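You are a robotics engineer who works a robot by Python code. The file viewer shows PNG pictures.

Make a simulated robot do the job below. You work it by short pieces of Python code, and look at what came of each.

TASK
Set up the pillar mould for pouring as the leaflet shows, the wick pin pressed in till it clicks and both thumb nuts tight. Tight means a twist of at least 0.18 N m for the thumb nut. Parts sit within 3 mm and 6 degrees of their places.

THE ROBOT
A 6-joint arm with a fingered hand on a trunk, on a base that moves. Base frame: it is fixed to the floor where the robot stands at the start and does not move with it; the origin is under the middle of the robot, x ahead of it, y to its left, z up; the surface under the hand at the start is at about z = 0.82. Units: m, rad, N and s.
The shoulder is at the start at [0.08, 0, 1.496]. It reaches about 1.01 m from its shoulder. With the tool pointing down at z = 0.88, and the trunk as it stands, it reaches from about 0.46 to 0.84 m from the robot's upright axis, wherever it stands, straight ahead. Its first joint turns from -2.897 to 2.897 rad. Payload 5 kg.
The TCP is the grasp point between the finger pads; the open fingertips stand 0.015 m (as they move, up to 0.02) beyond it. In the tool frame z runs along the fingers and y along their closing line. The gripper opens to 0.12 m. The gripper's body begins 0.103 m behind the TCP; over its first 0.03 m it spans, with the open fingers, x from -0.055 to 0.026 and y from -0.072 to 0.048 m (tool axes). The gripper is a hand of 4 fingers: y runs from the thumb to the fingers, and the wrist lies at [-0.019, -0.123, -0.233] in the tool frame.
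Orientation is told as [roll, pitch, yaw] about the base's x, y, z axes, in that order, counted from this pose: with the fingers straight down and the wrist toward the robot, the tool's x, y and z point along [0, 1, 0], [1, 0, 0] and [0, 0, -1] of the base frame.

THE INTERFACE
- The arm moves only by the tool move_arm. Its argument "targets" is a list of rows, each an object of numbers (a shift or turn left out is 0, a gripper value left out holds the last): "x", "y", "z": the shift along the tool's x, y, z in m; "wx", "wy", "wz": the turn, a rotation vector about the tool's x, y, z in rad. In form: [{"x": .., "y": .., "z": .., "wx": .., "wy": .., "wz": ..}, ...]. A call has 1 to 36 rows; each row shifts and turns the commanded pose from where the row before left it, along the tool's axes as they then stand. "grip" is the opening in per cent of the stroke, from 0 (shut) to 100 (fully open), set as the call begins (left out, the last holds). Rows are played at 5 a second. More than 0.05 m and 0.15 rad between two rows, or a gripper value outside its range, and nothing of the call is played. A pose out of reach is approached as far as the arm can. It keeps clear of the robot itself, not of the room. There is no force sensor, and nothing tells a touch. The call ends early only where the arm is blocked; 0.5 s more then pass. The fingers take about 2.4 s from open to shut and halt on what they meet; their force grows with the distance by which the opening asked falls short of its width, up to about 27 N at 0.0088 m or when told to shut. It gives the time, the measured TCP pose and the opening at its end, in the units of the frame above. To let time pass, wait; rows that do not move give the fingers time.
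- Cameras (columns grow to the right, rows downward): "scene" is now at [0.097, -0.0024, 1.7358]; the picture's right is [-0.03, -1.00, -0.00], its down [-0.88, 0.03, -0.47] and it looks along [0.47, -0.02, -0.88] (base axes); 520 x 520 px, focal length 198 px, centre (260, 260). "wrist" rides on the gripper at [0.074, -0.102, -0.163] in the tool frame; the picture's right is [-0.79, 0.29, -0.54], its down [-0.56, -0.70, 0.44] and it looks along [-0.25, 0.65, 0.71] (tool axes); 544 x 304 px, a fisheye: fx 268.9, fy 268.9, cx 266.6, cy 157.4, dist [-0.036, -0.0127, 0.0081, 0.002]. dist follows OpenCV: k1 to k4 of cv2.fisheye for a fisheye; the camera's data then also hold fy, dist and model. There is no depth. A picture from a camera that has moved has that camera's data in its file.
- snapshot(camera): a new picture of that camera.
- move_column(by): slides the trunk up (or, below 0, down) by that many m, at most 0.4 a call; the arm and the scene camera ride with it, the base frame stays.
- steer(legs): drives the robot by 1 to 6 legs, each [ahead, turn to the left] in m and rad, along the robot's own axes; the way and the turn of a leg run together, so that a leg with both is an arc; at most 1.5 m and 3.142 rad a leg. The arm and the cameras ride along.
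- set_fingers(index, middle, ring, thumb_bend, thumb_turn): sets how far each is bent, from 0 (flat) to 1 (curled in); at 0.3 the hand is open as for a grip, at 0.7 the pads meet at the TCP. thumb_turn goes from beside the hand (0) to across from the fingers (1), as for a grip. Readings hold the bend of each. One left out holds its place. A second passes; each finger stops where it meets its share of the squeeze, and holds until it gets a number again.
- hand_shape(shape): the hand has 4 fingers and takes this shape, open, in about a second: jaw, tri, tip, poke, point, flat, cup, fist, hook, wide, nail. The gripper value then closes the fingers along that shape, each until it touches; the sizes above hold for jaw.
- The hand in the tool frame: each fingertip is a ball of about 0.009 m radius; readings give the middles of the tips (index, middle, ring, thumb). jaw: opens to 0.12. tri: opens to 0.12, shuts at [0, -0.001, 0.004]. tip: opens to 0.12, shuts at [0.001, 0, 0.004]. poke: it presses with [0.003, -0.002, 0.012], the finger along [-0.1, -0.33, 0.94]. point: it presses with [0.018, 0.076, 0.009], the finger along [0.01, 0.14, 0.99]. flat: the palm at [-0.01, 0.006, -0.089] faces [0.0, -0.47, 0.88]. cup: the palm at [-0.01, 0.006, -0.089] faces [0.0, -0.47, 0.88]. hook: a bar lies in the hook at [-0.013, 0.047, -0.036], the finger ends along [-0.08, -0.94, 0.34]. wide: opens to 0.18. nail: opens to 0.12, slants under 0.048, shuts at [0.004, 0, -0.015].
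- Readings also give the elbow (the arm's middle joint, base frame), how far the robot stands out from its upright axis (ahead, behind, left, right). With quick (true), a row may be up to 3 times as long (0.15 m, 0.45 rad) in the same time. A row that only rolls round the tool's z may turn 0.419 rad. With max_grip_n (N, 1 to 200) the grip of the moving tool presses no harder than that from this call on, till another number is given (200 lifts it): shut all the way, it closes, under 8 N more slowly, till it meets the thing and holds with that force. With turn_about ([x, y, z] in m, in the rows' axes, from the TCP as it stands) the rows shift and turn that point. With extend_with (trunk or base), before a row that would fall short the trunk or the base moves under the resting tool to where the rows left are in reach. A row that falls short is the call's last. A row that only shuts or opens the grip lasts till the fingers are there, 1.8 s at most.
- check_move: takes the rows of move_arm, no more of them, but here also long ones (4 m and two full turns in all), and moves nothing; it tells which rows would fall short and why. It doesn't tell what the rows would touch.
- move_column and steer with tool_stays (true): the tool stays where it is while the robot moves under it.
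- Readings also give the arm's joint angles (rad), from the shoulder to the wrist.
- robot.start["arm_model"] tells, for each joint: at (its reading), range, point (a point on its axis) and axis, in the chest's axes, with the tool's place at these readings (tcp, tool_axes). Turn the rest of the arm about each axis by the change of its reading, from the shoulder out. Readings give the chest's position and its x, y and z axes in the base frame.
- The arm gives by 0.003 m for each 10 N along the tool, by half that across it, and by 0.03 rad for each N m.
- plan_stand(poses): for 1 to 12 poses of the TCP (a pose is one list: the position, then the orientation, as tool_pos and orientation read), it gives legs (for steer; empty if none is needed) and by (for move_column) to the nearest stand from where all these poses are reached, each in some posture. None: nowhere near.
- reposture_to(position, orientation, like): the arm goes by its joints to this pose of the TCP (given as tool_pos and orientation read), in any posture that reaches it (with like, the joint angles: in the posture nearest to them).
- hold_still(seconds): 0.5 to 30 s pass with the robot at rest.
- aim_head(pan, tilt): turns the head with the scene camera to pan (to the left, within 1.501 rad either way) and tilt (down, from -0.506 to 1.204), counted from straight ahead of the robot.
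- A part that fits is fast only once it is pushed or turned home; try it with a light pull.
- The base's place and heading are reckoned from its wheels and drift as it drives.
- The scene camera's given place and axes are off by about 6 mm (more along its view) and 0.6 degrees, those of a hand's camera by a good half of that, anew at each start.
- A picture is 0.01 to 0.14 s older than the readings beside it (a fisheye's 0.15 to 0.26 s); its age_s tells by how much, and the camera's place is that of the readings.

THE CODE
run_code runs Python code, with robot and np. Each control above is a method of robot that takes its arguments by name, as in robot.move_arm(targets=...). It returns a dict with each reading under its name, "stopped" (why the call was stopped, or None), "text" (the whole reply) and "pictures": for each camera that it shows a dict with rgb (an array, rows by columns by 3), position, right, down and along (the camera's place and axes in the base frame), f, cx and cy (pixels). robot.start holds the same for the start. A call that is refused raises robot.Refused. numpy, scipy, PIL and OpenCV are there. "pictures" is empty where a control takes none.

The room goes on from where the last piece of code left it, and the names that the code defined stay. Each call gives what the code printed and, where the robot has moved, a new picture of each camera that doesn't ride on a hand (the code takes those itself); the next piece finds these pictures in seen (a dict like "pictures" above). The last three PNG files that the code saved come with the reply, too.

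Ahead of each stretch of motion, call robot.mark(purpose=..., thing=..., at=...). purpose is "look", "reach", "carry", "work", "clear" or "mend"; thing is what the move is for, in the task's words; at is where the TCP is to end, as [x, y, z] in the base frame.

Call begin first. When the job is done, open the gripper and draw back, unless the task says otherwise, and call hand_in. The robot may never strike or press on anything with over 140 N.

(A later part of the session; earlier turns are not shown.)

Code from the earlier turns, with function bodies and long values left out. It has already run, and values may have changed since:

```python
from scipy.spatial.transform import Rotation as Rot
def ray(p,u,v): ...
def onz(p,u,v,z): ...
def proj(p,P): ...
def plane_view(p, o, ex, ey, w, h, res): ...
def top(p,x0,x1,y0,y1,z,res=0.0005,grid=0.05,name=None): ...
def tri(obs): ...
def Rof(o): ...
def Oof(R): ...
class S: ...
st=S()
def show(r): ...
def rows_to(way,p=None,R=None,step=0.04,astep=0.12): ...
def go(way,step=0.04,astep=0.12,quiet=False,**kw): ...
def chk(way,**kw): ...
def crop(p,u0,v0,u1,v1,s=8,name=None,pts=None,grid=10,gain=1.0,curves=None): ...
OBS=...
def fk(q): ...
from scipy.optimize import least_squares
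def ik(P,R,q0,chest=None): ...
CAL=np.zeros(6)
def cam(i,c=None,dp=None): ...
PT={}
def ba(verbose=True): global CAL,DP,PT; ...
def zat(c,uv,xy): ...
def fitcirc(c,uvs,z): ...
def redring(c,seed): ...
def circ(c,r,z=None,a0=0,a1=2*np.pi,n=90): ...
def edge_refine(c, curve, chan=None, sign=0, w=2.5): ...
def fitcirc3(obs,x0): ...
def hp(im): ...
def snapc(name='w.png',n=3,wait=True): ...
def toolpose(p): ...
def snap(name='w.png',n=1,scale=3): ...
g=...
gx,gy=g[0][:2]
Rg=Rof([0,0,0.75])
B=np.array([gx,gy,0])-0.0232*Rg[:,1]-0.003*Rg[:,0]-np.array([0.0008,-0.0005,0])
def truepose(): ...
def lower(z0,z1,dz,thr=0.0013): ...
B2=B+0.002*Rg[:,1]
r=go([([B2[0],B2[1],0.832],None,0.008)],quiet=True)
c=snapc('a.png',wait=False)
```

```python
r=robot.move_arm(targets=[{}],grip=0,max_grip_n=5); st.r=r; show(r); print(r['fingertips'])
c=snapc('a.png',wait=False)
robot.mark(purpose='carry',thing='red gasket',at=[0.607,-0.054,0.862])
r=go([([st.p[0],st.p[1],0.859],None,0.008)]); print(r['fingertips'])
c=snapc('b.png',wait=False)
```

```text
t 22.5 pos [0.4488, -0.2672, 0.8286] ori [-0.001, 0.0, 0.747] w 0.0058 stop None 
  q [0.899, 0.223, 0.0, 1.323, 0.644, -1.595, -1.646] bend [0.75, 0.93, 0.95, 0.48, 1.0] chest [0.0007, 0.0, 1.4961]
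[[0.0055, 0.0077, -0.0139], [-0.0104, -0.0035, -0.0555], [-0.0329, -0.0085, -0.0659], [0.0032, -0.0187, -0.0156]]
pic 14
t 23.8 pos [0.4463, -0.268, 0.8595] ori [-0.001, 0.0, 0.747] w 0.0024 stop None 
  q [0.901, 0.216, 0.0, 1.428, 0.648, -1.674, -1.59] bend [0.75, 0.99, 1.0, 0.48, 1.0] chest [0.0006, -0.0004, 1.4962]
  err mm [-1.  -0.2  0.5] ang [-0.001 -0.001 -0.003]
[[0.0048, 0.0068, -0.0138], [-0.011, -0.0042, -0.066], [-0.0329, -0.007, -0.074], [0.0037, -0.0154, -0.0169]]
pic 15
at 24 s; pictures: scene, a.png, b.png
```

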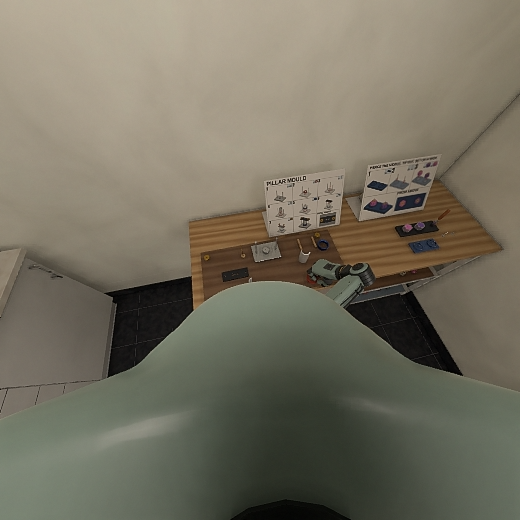

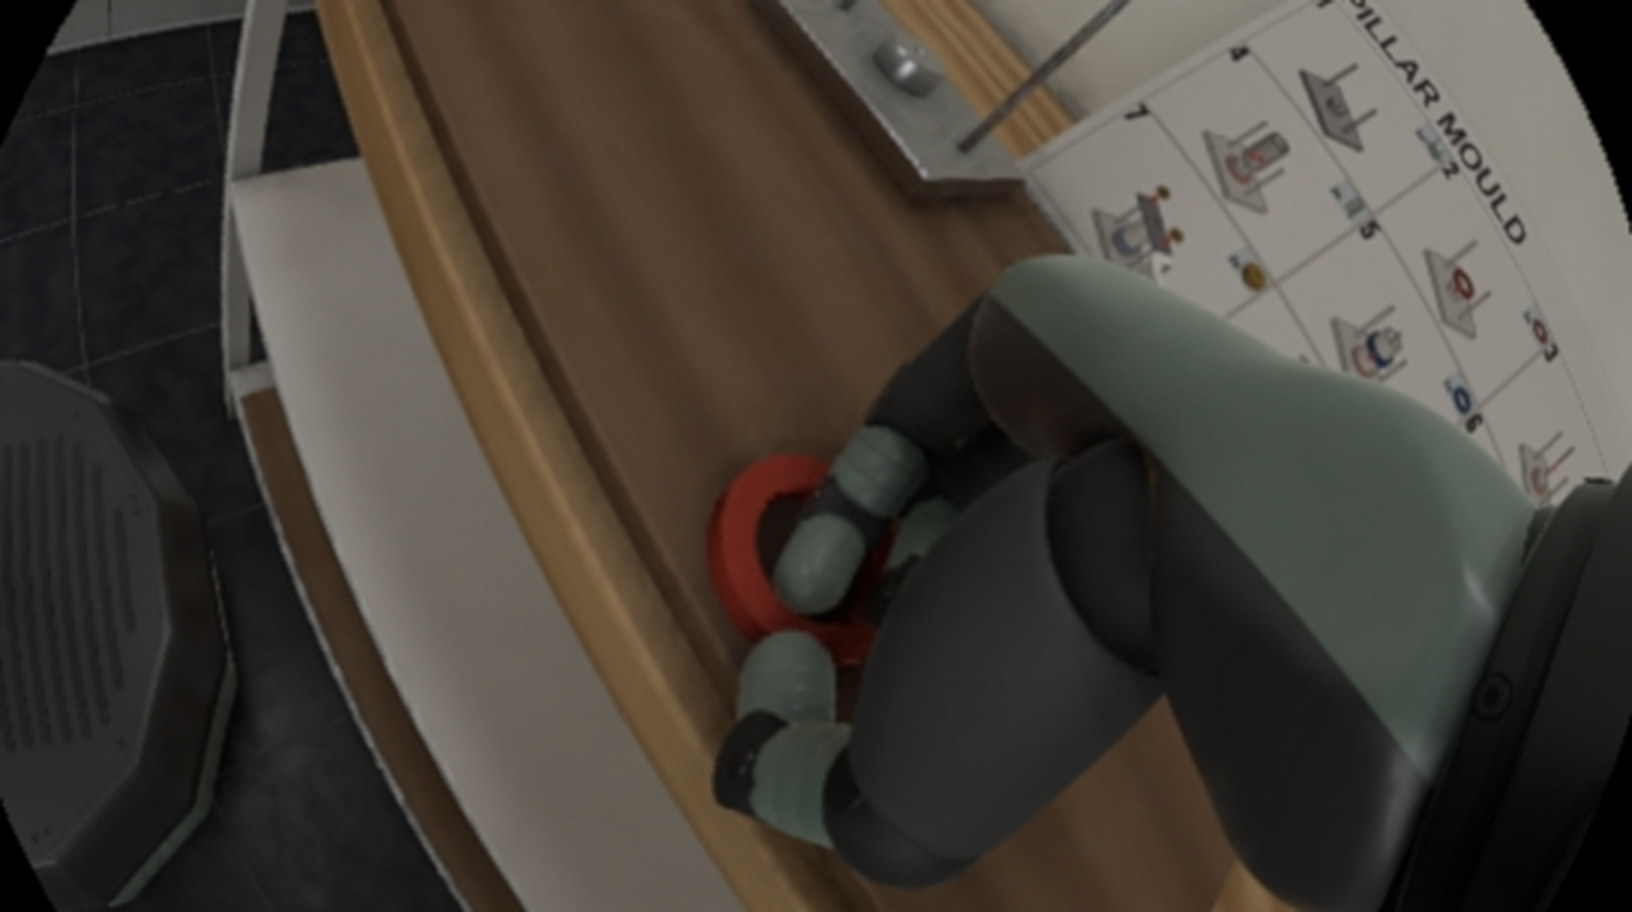

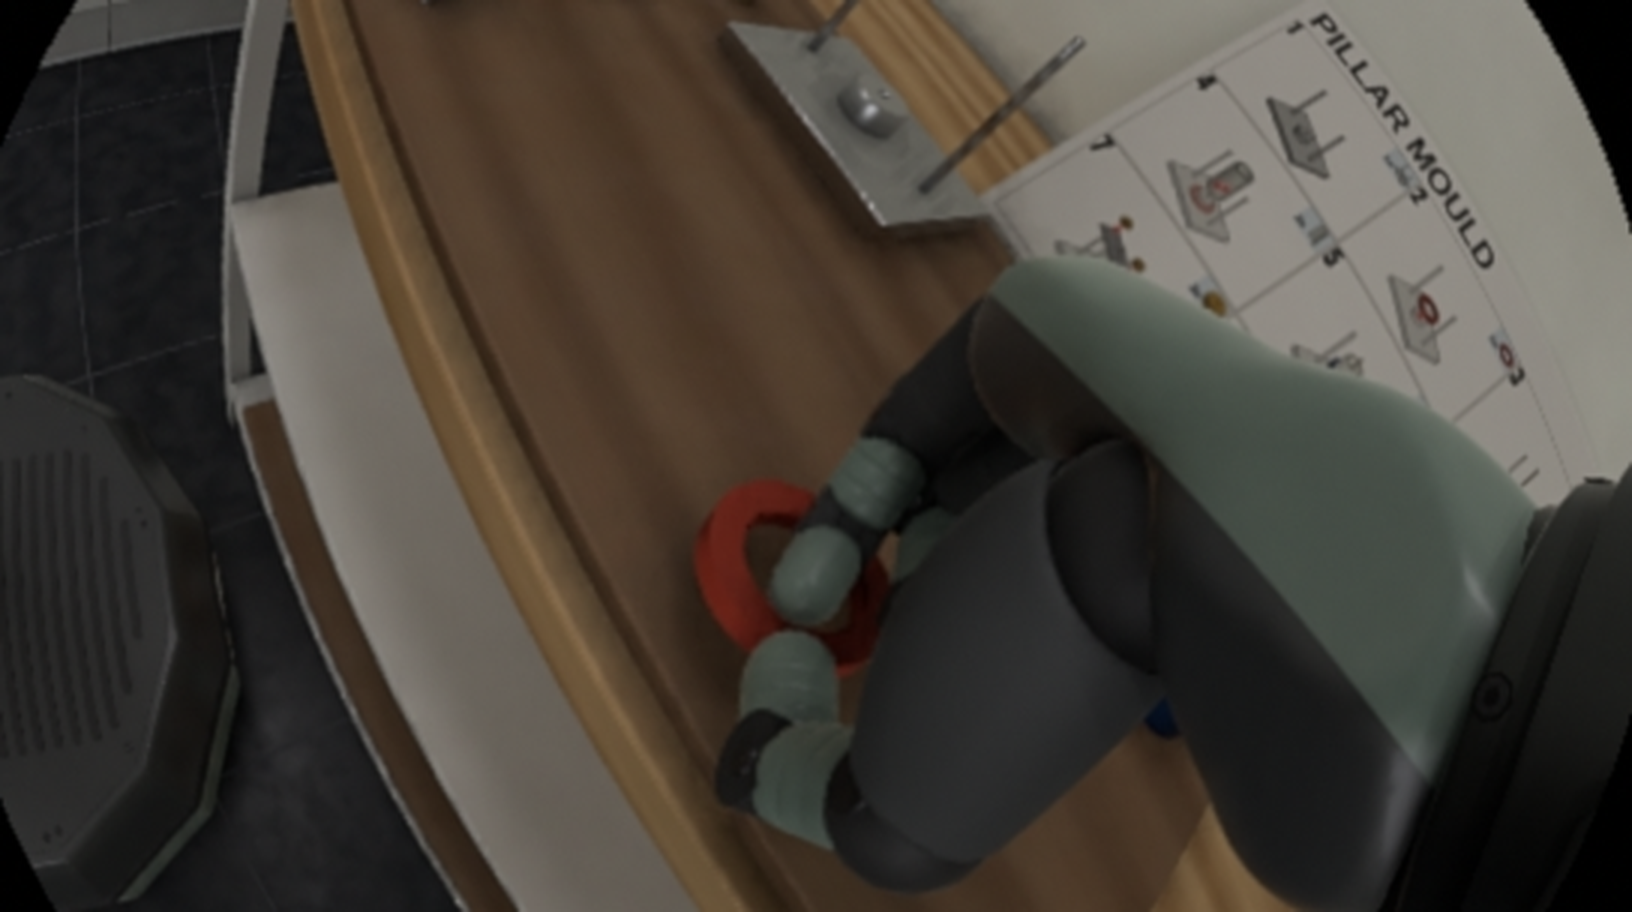

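```python
c=snapc(None,wait=True); print(st.r['fingertips'],st.r['width'])
def T2W(c,P): return c['tool_pos']+np.asarray(P)@c['tool_R'].T
def W2T(c,P): return (np.asarray(P)-c['tool_pos'])@c['tool_R']
crop(c,220,145,310,240,14,'a.png',gain=2.2,grid=5)
crop(cam(14),220,145,310,240,14,'b.png',gain=2.2,grid=5);
```

```text
pic 16
[[0.006, 0.0067, -0.0147], [-0.0111, -0.0028, -0.0684], [-0.0326, -0.0061, -0.0756], [0.0023, -0.016, -0.0163]] 0.0021
at 24 s; pictures: scene, a.png, b.png
```

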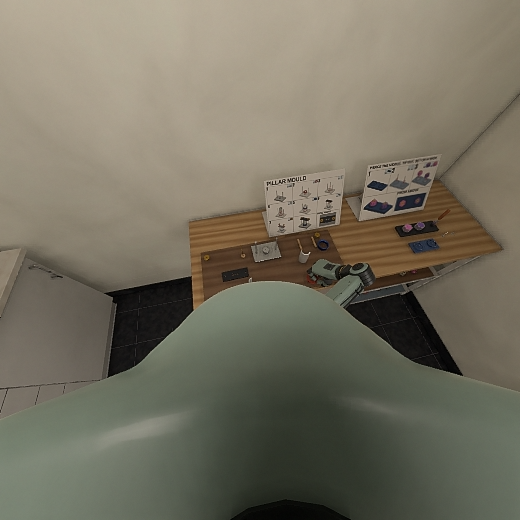

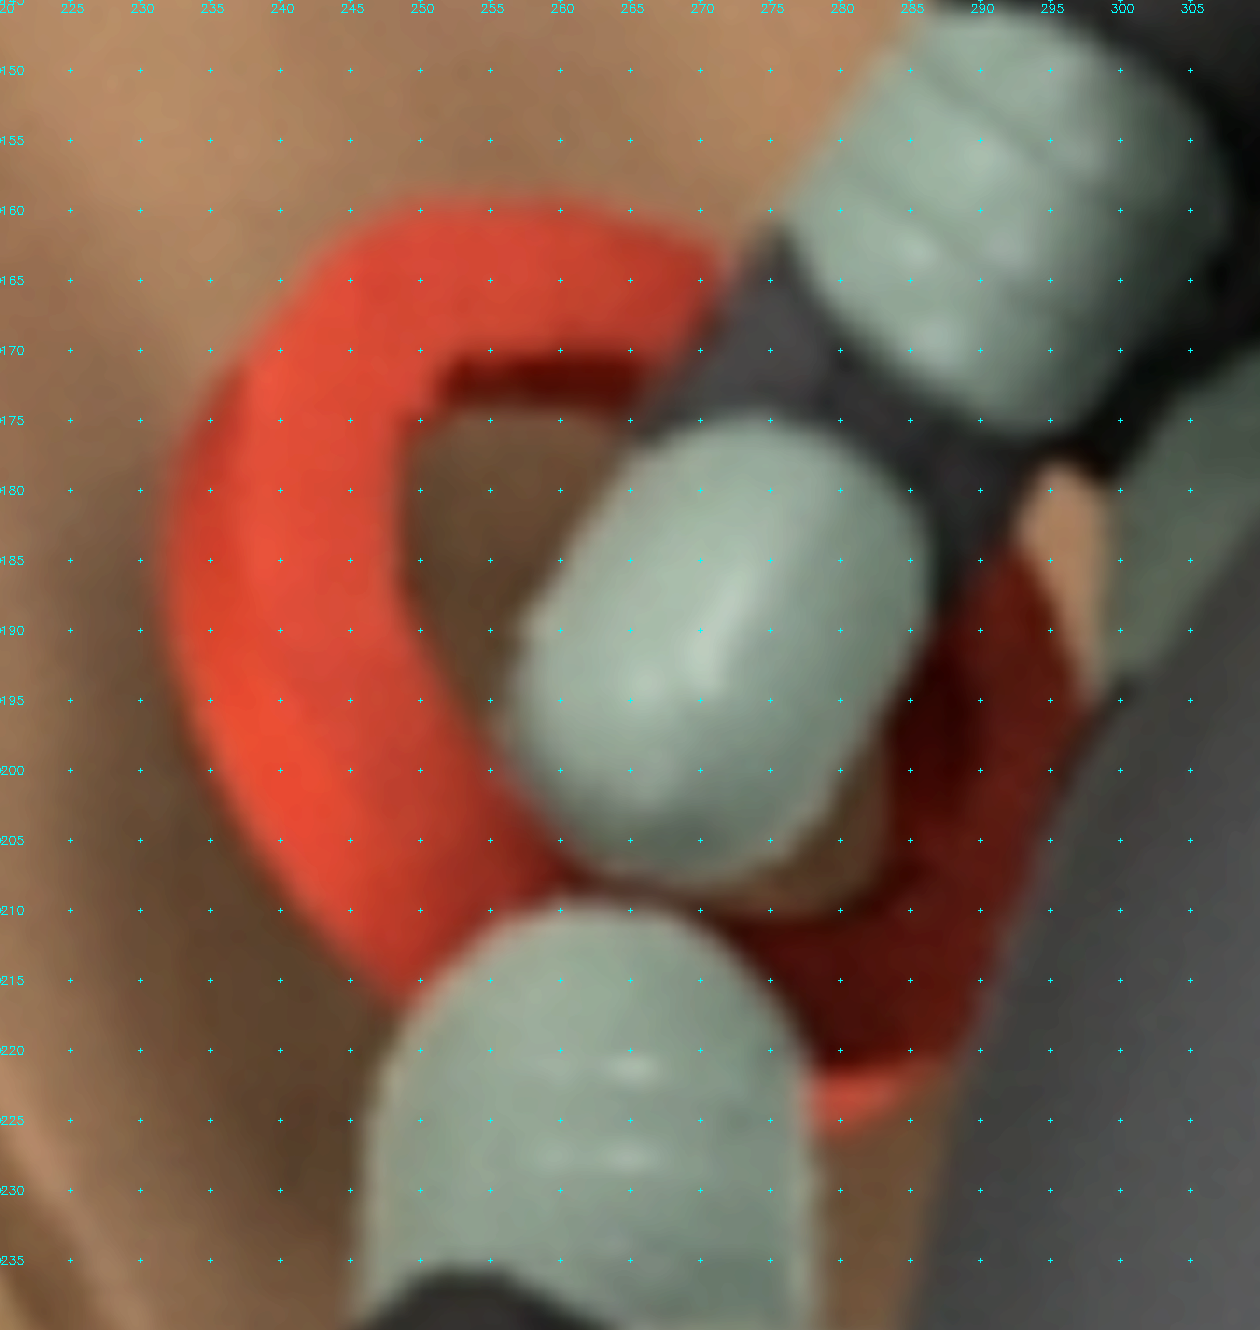

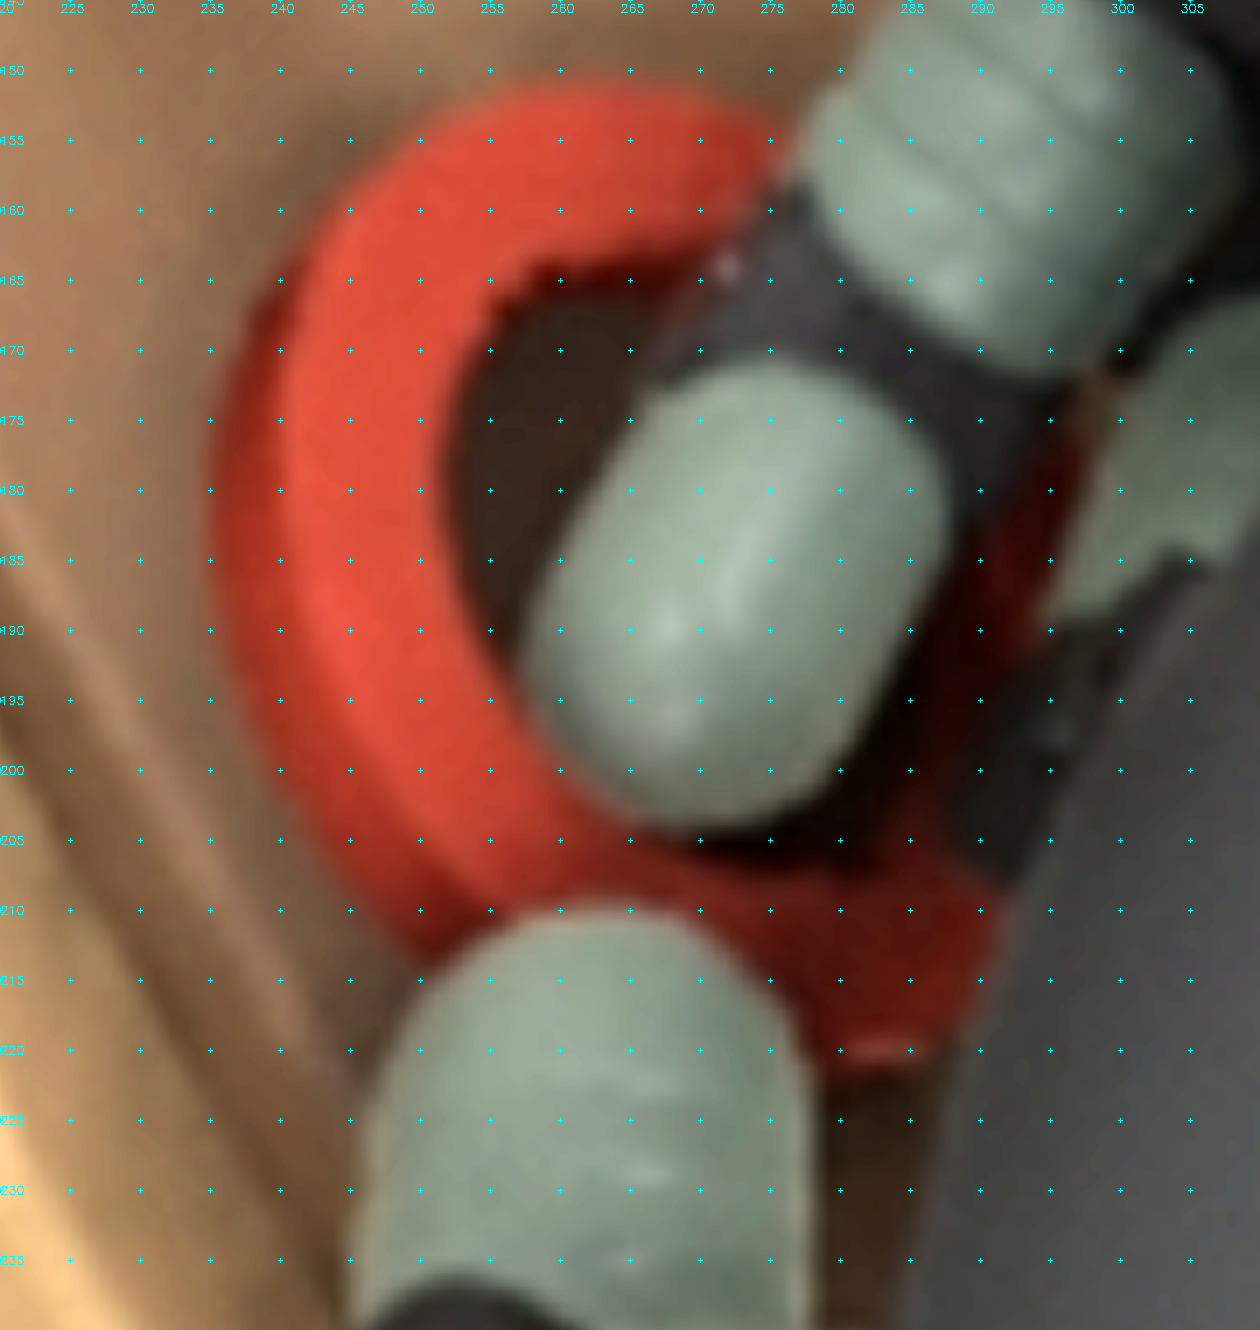

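```python
def ring_pts(cen,Rm,r,h,n=360,a0=0,a1=2*np.pi):
    a=np.linspace(a0,a1,n); return np.asarray(cen)+np.stack([r*np.cos(a),r*np.sin(a),np.full(n,h)],1)@Rm.T
def d2curve(q,uv):
    uv=np.asarray(uv,float); A=q[:-1];Bv=q[1:]-q[:-1]
    t=np.clip(((uv[:,None]-A)*Bv).sum(2)/((Bv*Bv).sum(1)+1e-12),0,1); Dv=uv[:,None]-(A+t[...,None]*Bv); d=np.linalg.norm(Dv,axis=2); k=d.argmin(1); i=np.arange(len(uv))
    return d[i,k]*np.sign(Bv[k,0]*Dv[i,k,1]-Bv[k,1]*Dv[i,k,0])
def fit_rings(c,sets,x0,prior=None):
    # sets: [(r,h,uvs)], world frame; x=(centre, tiltx, tilty)
    def f(x):
        Rm=Rot.from_rotvec([x[3],x[4],0]).as_matrix()
        res=[d2curve(proj(c,ring_pts(x[:3],Rm,r,h)),uv)/0.5 for r,h,uv in sets]
        if prior: res.append(np.atleast_1d(prior(x,Rm)))
        return np.concatenate(res)
    s=least_squares(f,x0,loss='soft_l1',x_scale=[1e-3]*3+[0.03]*2)
    print('rms',np.std(s.fun)*0.5,'sd',np.round(np.sqrt(np.diag(np.linalg.inv(s.jac.T@s.jac))),4))
    return s.x[:3],Rot.from_rotvec([s.x[3],s.x[4],0]).as_matrix()
sets=[(0.0282,0,[(237.5,171.5),(241,165.5),(245,161.5),(250,159.3),(256,158.9),(263,160.2),(270,162.7),(293,184.5),(296,190.5),(297.6,195.5),(280,221.8),(285,221)]),
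(0.0184,0,[(248.2,180),(248.2,186),(250.5,192.5),(255,199),(253,170.8),(258,170.3),(264,170.3),(272,210),(277,210.6),(282,209.6),(289.3,198)]),
(0.0282,-0.006,[(233,177.5),(231.5,186),(233,194),(237.5,203.5),(243,211),(248.5,217),(279,226.3),(283,225.2)]),
(0.0184,-0.006,[(254,174.2),(259,174),(263.5,174.7),(283.2,200),(283,205)])]
cen,Rm=fit_rings(c,sets,np.r_[T2W(c,[0.004,0.02,-0.005]),0,0])
print('centre top (tool)',W2T(c,cen),'normal (tool)',c['tool_R'].T@Rm[:,2],'pinch pt',W2T(c,cen-0.023*Rm@c['tool_R'][:,1]))
crop(c,220,145,310,240,12,'a.png',gain=2.2,grid=5,curves=[ring_pts(cen,Rm,r,h) for r,h,_ in sets]);
Gc=W2T(c,cen);Gn=c['tool_R'].T@Rm[:,2]
```

```text
rms 0.5189924906923447 sd [0.0009 0.0003 0.0012 0.0129 0.0133]
centre top (tool) [ 0.00391489  0.01767076 -0.00798062] normal (tool) [ 0.0740188   0.1750754  -0.98176872] pinch pt [ 0.00406603 -0.0049671  -0.01204319]
at 24 s; pictures: a.png
```

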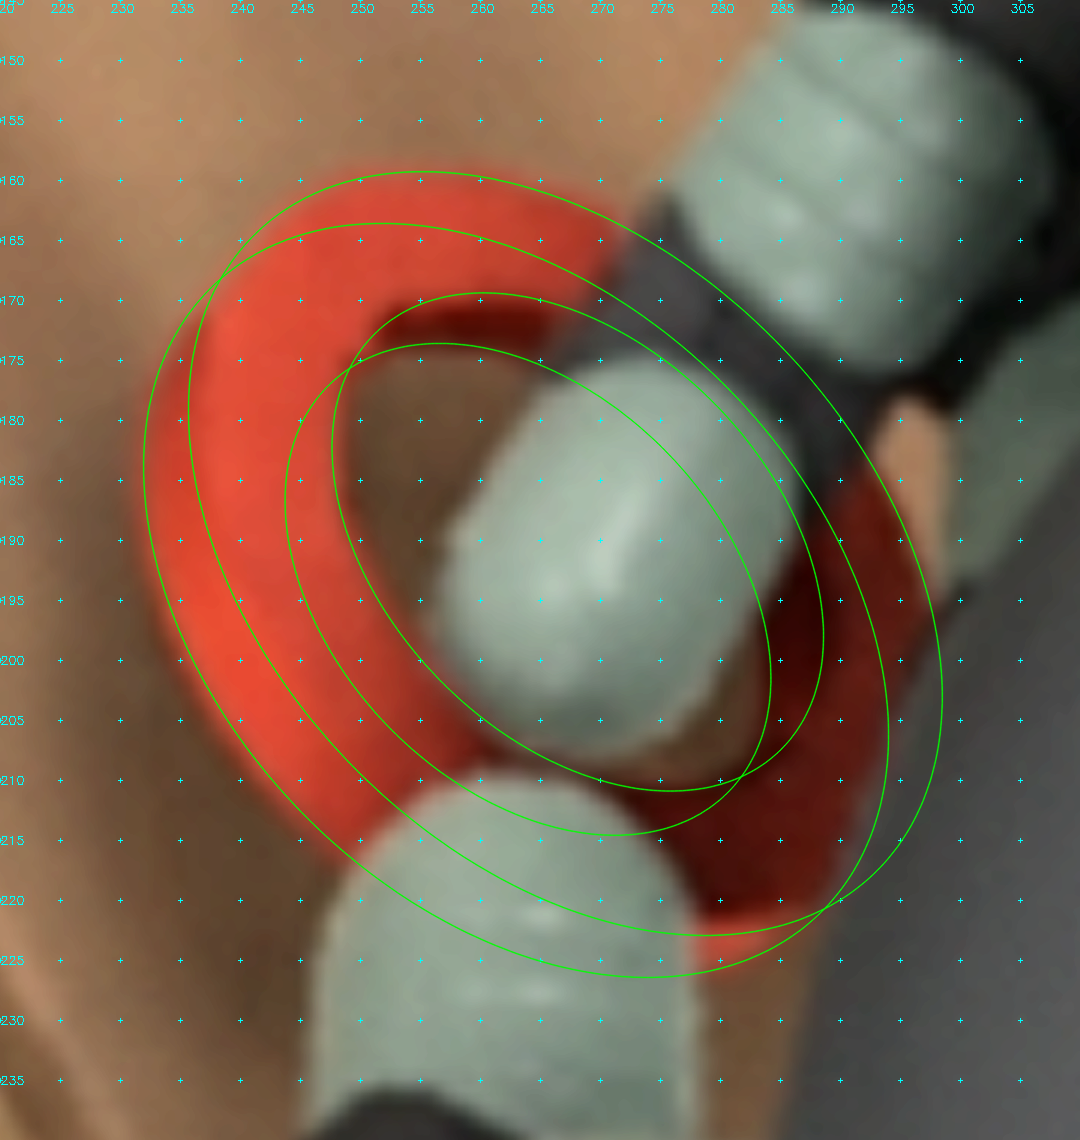

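```python
YAW=0.202
Rp=Rof([0,0,YAW+0.91])
boss=PT['hole'].copy()
Pp=boss-Rp@np.array([0.0037,0.0165,0]); print(Pp)
way=[([0.455,-0.235,0.925],Rof([0,0,0.8])),([0.53,-0.13,0.98],Rof([0,0,1.0])),([Pp[0],Pp[1],0.985],Rp),([Pp[0],Pp[1],0.93],Rp,0.02)]
chk(way+[([Pp[0],Pp[1],0.86],Rp)])
robot.mark(purpose='carry',thing='red gasket',at=[Pp[0],Pp[1],0.861])
r=go(way,step=0.03)
c=snapc('a.png');print(c['tool_pos'],st.r['fingertips'],st.r['width'])
crop(c,160,90,330,260,7,'b.png',gain=1.6,pts=list(PT.values()),curves=[circ(boss,0.0154),circ(boss,0.0173,0.846)]);
```

```text
[ 0.61978419 -0.05398392  0.86297723]
every row is in reach
fingertips at the last pose, as now bent (base frame): [[0.618, -0.045, 0.874], [0.629, -0.062, 0.928], [0.647, -0.074, 0.936], [0.611, -0.067, 0.876]]
t 27.8 pos [0.6215, -0.0561, 0.931] ori [0.002, 0.005, 1.111] w 0.0021 stop None 
  q [0.332, 0.394, 0.0, 1.375, 0.641, -1.655, -1.349] bend [0.75, 1.0, 1.0, 0.48, 1.0] chest [0.0006, -0.0003, 1.4962]
  err mm [ 1.7 -2.1  1. ] ang [-0.004  0.004 -0.001]
pic 17
[ 0.62038818 -0.05594044  0.93114774] [[0.006, 0.0067, -0.0147], [-0.0111, -0.0028, -0.0684], [-0.0326, -0.0061, -0.0756], [0.0023, -0.016, -0.0163]] 0.0021
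at 28 s; pictures: scene, a.png, b.png
```

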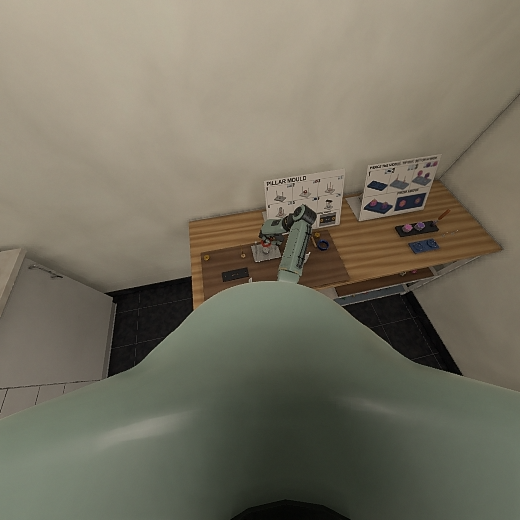

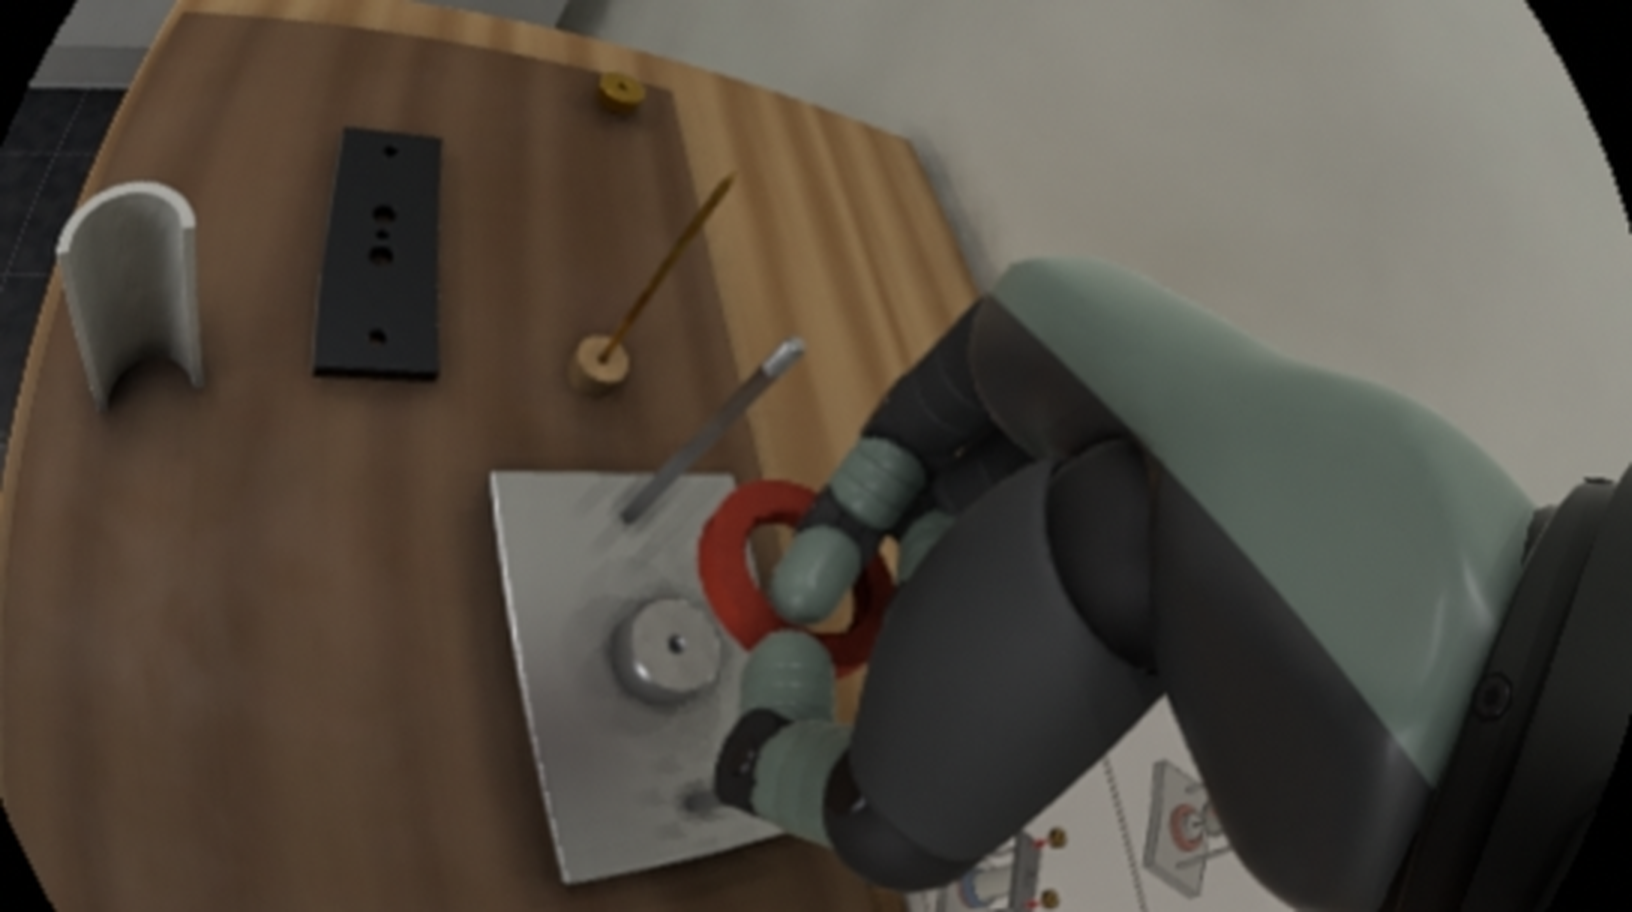

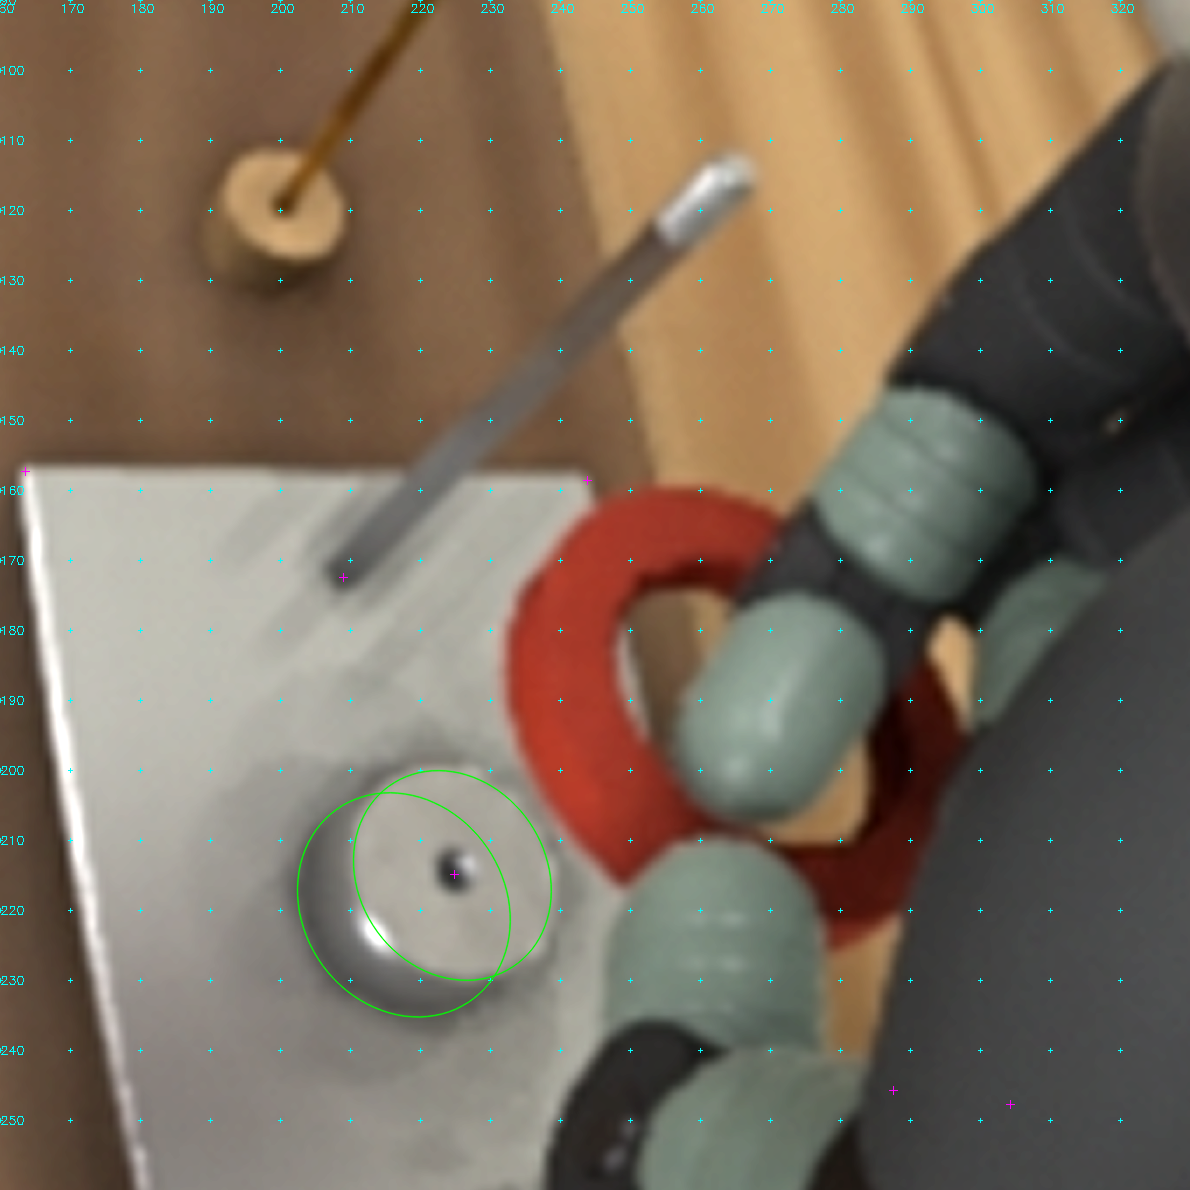

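```python
crop(c,10,35,160,145,9,'a.png',gain=2.0)
crop(c,180,15,280,135,10,'b.png',gain=1.6)
crop(c,150,150,280,304,8,'c.png',gain=1.3,pts=list(PT.values()))
```

```text
at 28 s; pictures: a.png, b.png, c.png
```

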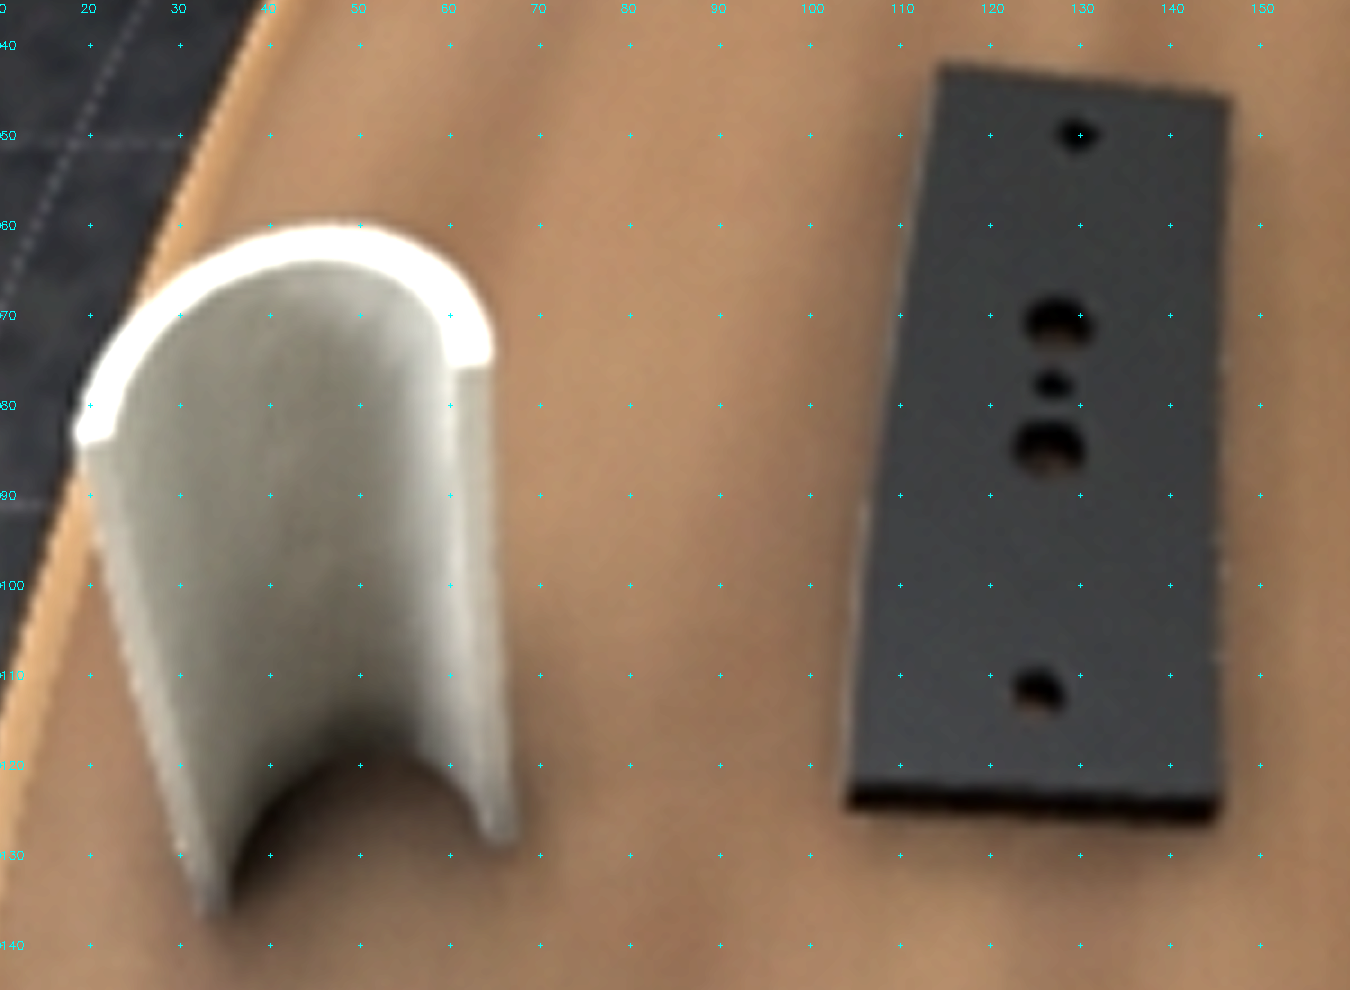

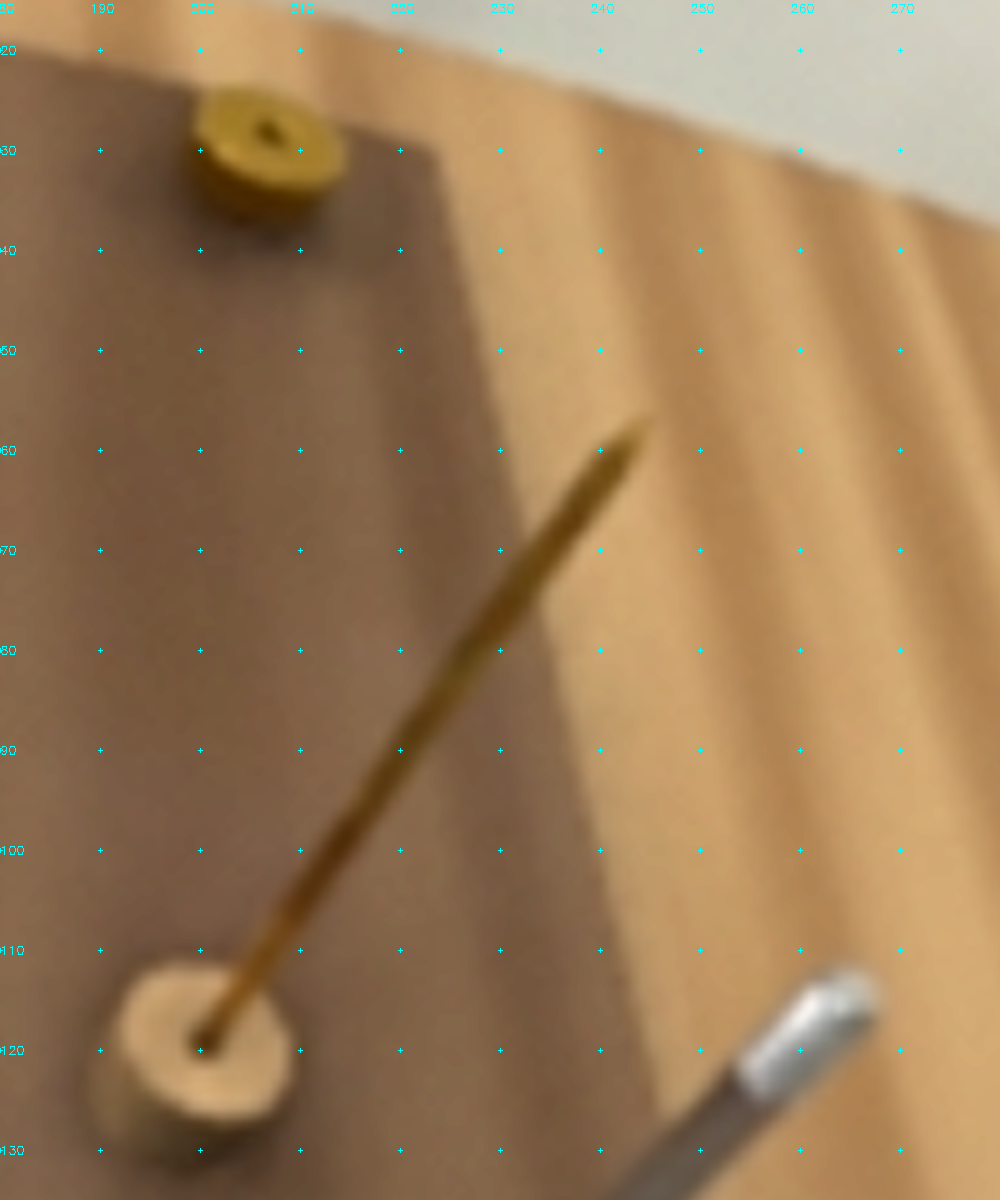

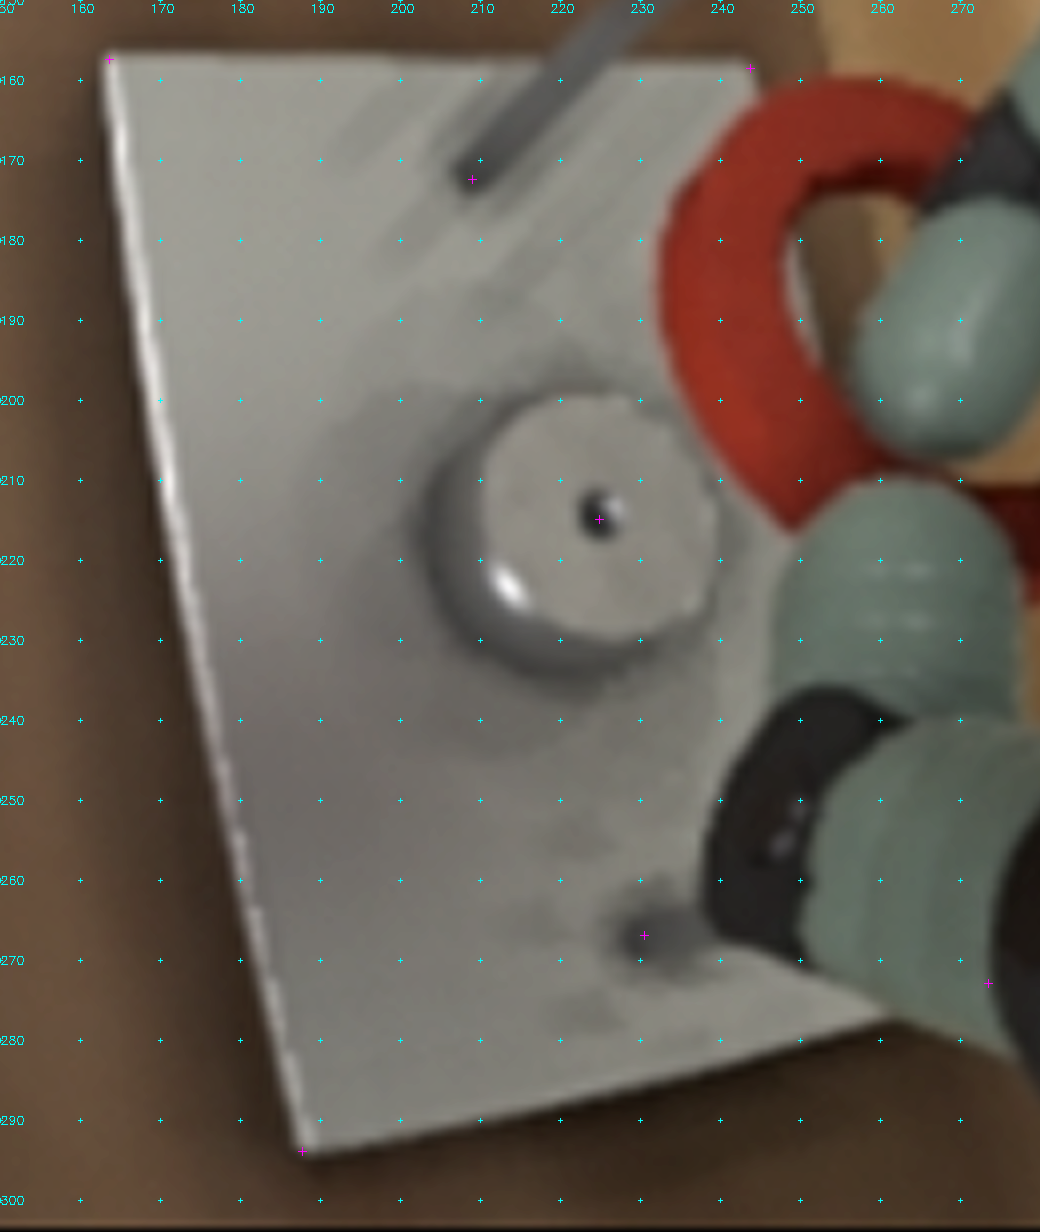

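```python
OBS['hole'][17]=(225.1,214.3);OBS['cFL'][17]=(162.7,156.3);OBS['cBL'][17]=(244.0,157.8);OBS['cFR'][17]=(187.3,294.6);OBS['pLb'][17]=(209.0,172.0);OBS['pRb'][17]=(230.5,267.3)
OBS['hole'][9]=(276.0,57.5);OBS['cFL'][9]=(224.0,33.2);OBS['cFR'][9]=(273.3,106.6);OBS['cBR'][9]=(312.8,96.2);OBS['pRt'][9]=(340.5,41.3);OBS['pLb'][9]=(253.4,40.4);OBS['pRb'][9]=(288.9,90.3)
OBS['pLt']={0:(36.0,210.8),17:(265.5,114.0)}
OBS['pinb']={0:(19.7,209.5),9:(233.5,15.0),17:(200.3,119.3)}
OBS['plR']={9:(185.8,13.3),17:(125.4,111.7)}
OBS['plFR']={9:(173.8,19.2),17:(104.2,121.8)}
OBS['plBR']={0:(10.3,251.0),9:(201.6,19.0),17:(145.7,123.3)}
ba()
C17=cam(17,CAL,DP[17])
zp=PT['plR'][2]
for n_,uv in dict(plL=(129.6,50),plC=(127,77.8),plFL=(114,42),plBL=(146.8,45.7)).items(): PT[n_]=onz(C17,*uv,zp); print(n_,np.round(PT[n_],4))
print('nutL',onz(C17,206.8,28.3,PT['nutR'][2]))
print('pin top z',zat(C17,(244.3,57.3),PT['pinb'][:2]), proj(C17,[*PT['pinb'][:2],0.955]))
print('thread start',zat(C17,(255,123),PT['pLb'][:2]))
top_h2=[(18.2,83),(20,76.5),(25,69.5),(32,64),(40,60.6),(48,59.5),(56,61.5),(62,66),(64.6,73)]
for z in (0.916,0.918,0.92): print(z,fitcirc(C17,top_h2,z),onz(C17,20.3,83.8,z),onz(C17,62.3,75.6,z))
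print(onz(C17,33.2,137,0.832),onz(C17,65.5,128.8,0.832))
```

```text
CAL [ 2.01 -1.39  4.09 -5.19  4.65 -7.21] sd [0.62 0.69 0.92 2.12 1.94 1.3 ] cost 21.4
hole [ 0.6238 -0.0373  0.8629] [0.7 0.6 1.1] {0: [0.0, -0.1], 2: [0.2, -0.3], 6: [-0.0, 0.1], 7: [-0.2, -0.1], 17: [-0.3, 0.1], 9: [0.3, -0.0]}
cBL [0.6594 0.0417 0.8459] [0.9 0.9 1.3] {0: [0.1, -0.1], 2: [-0.2, -0.2], 7: [0.1, -0.0], 17: [-0.1, 0.2]}
cBR [ 0.6873 -0.0954  0.846 ] [0.9 0.7 1.2] {0: [-0.3, 0.0], 2: [0.1, -0.1], 6: [0.2, 0.3], 7: [0.1, -0.2], 9: [-0.0, 0.0]}
cFR [ 0.5885 -0.116   0.8464] [0.7 0.5 1.1] {0: [0.1, 0.1], 2: [-0.2, 0.3], 6: [0.1, 0.1], 7: [0.4, 0.3], 17: [0.1, -0.3], 9: [-0.2, -0.3]}
pLb [0.6134 0.0136 0.8473] [0.7 0.7 1.1] {0: [-0.2, 0.1], 2: [0.3, -0.2], 6: [0.1, 0.1], 7: [-0.0, -0.1], 17: [-0.1, -0.0], 9: [0.1, 0.0]}
pRb [ 0.6346 -0.088   0.8473] [0.7 0.6 1.1] {0: [0.0, 0.3], 2: [0.3, -0.0], 6: [0.1, -0.1], 7: [-0.0, 0.0], 17: [-0.1, -0.4], 9: [0.0, 0.1]}
pRt [ 0.6346 -0.0872  0.9588] [0.7 0.5 1. ] {0: [0.1, -0.1], 2: [-0.2, 0.0], 7: [-0.1, 0.3], 9: [0.2, -0.2]}
leafL [ 0.7285 -0.0594  0.8243] [1.  0.8 1.4] {0: [0.2, 0.1], 2: [0.0, -0.2], 6: [-0.2, 0.0]}
cFL [0.5611 0.0217 0.8457] [0.7 0.7 1.1] {0: [-0.1, 0.0], 6: [-0.3, -0.0], 7: [-0.1, -0.2], 17: [0.3, 0.3], 9: [0.0, 0.1]}
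h1L [ 0.5828 -0.2072  0.9181] [1.  0.6 1.3] {2: [0.3, 0.4], 6: [-0.2, -0.3]}
h1R [ 0.5735 -0.2463  0.9179] [1.  0.5 1.3] {2: [0.3, 0.6], 6: [-0.1, -0.4]}
nutR [ 0.7215 -0.3239  0.8487] [1.7 0.7 1.8] {2: [-0.0, -0.1], 6: [0.0, 0.1]}
gask [ 0.4623 -0.251   0.8381] [0.7 0.4 1.6] {6: [0.2, 0.0], 7: [-0.1, -0.1]}
pLt [0.6141 0.0148 0.9591] [0.7 0.8 1.2] {0: [-0.1, 0.0], 17: [0.0, 0.1]}
pinb [0.602  0.0828 0.8439] [0.8 1.  1.4] {0: [-0.2, 0.1], 9: [-0.2, -0.2], 17: [0.2, 0.2]}
plR [0.5104 0.0707 0.8391] [0.8 1.2 1.5] {9: [-0.1, -0.1], 17: [0.1, 0.1]}
plFR [0.4885 0.0534 0.8364] [0.8 1.1 1.5] {9: [0.2, 0.3], 17: [-0.1, -0.2]}
plBR [0.5373 0.0625 0.8376] [0.7 0.9 1.3] {0: [-0.5, 0.0], 9: [0.0, -0.1], 17: [0.1, 0.3]}
plL [0.4895 0.172  0.8391]
plC [0.4999 0.1212 0.8391]
plFL [0.4626 0.1801 0.8391]
plBL [0.5111 0.1904 0.8391]
nutL [0.59575311 0.26873509 0.84871837]
pin top z 0.9526433502145245 [246.16067153  56.05889638]
thread start 0.9457838012290971
0.916 (array([0.4268, 0.028 , 0.0227]), np.float64(0.19)) [0.40844836 0.01879044 0.916     ] [0.44516972 0.03631867 0.916     ]
0.918 (array([0.4278, 0.0264, 0.0225]), np.float64(0.19)) [0.40963752 0.01731409 0.918     ] [0.4459439  0.03464424 0.918     ]
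0.92 (array([0.4288, 0.0248, 0.0222]), np.float64(0.19)) [0.41082667 0.01583773 0.92      ] [0.44671808 0.0329698  0.92      ]
[0.40835953 0.01774663 0.832     ] [0.44489966 0.03625302 0.832     ]
at 28 s; pictures: none, as the robot has not moved
```

```python
boss=PT['hole'].copy()
Pp=boss-Rp@np.array([0.0037,0.0165,0])
off=np.array([0.0006,-0.002,0.001])
def gz(P,z,step=0.012,R=None,**kw):
    r=go([(np.array([P[0],P[1],z])-off,R,step)],quiet=True,**kw); T,Q=truepose()
    print('want',np.round([P[0],P[1],z],4),'err mm',np.round((T-[P[0],P[1],z])*1e3,1),'ang',np.round(Rot.from_matrix(Q@st.R.T).as_rotvec(),4),'w',r['width'],r['stopped'])
    return T-[P[0],P[1],z]
e=gz(Pp,0.895)
if np.abs(e).max()<0.003:
    off[:2]+=e[:2]; e=gz(Pp,0.872)
c=snapc('a.png');print(c['tool_pos'],st.r['fingertips'],st.r['width'])
crop(c,220,145,310,240,12,'b.png',gain=1.8,grid=5,curves=[circ(boss,0.0154),circ(boss,0.0173,0.846)]);
```

```text
want [ 0.6198 -0.0537  0.895 ] err mm [-0.9  0.3 -0.3] ang [-0.002   0.0015 -0.0003] w 0.0021 None
want [ 0.6198 -0.0537  0.872 ] err mm [ 0.6 -0.3 -1. ] ang [-0.0011  0.0029 -0.0003] w 0.0021 None
pic 18
[ 0.62058759 -0.05410485  0.87118488] [[0.006, 0.0067, -0.0147], [-0.0111, -0.0028, -0.0684], [-0.0326, -0.0061, -0.0756], [0.0023, -0.016, -0.0163]] 0.0021
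at 31 s; pictures: scene, a.png, b.png
```

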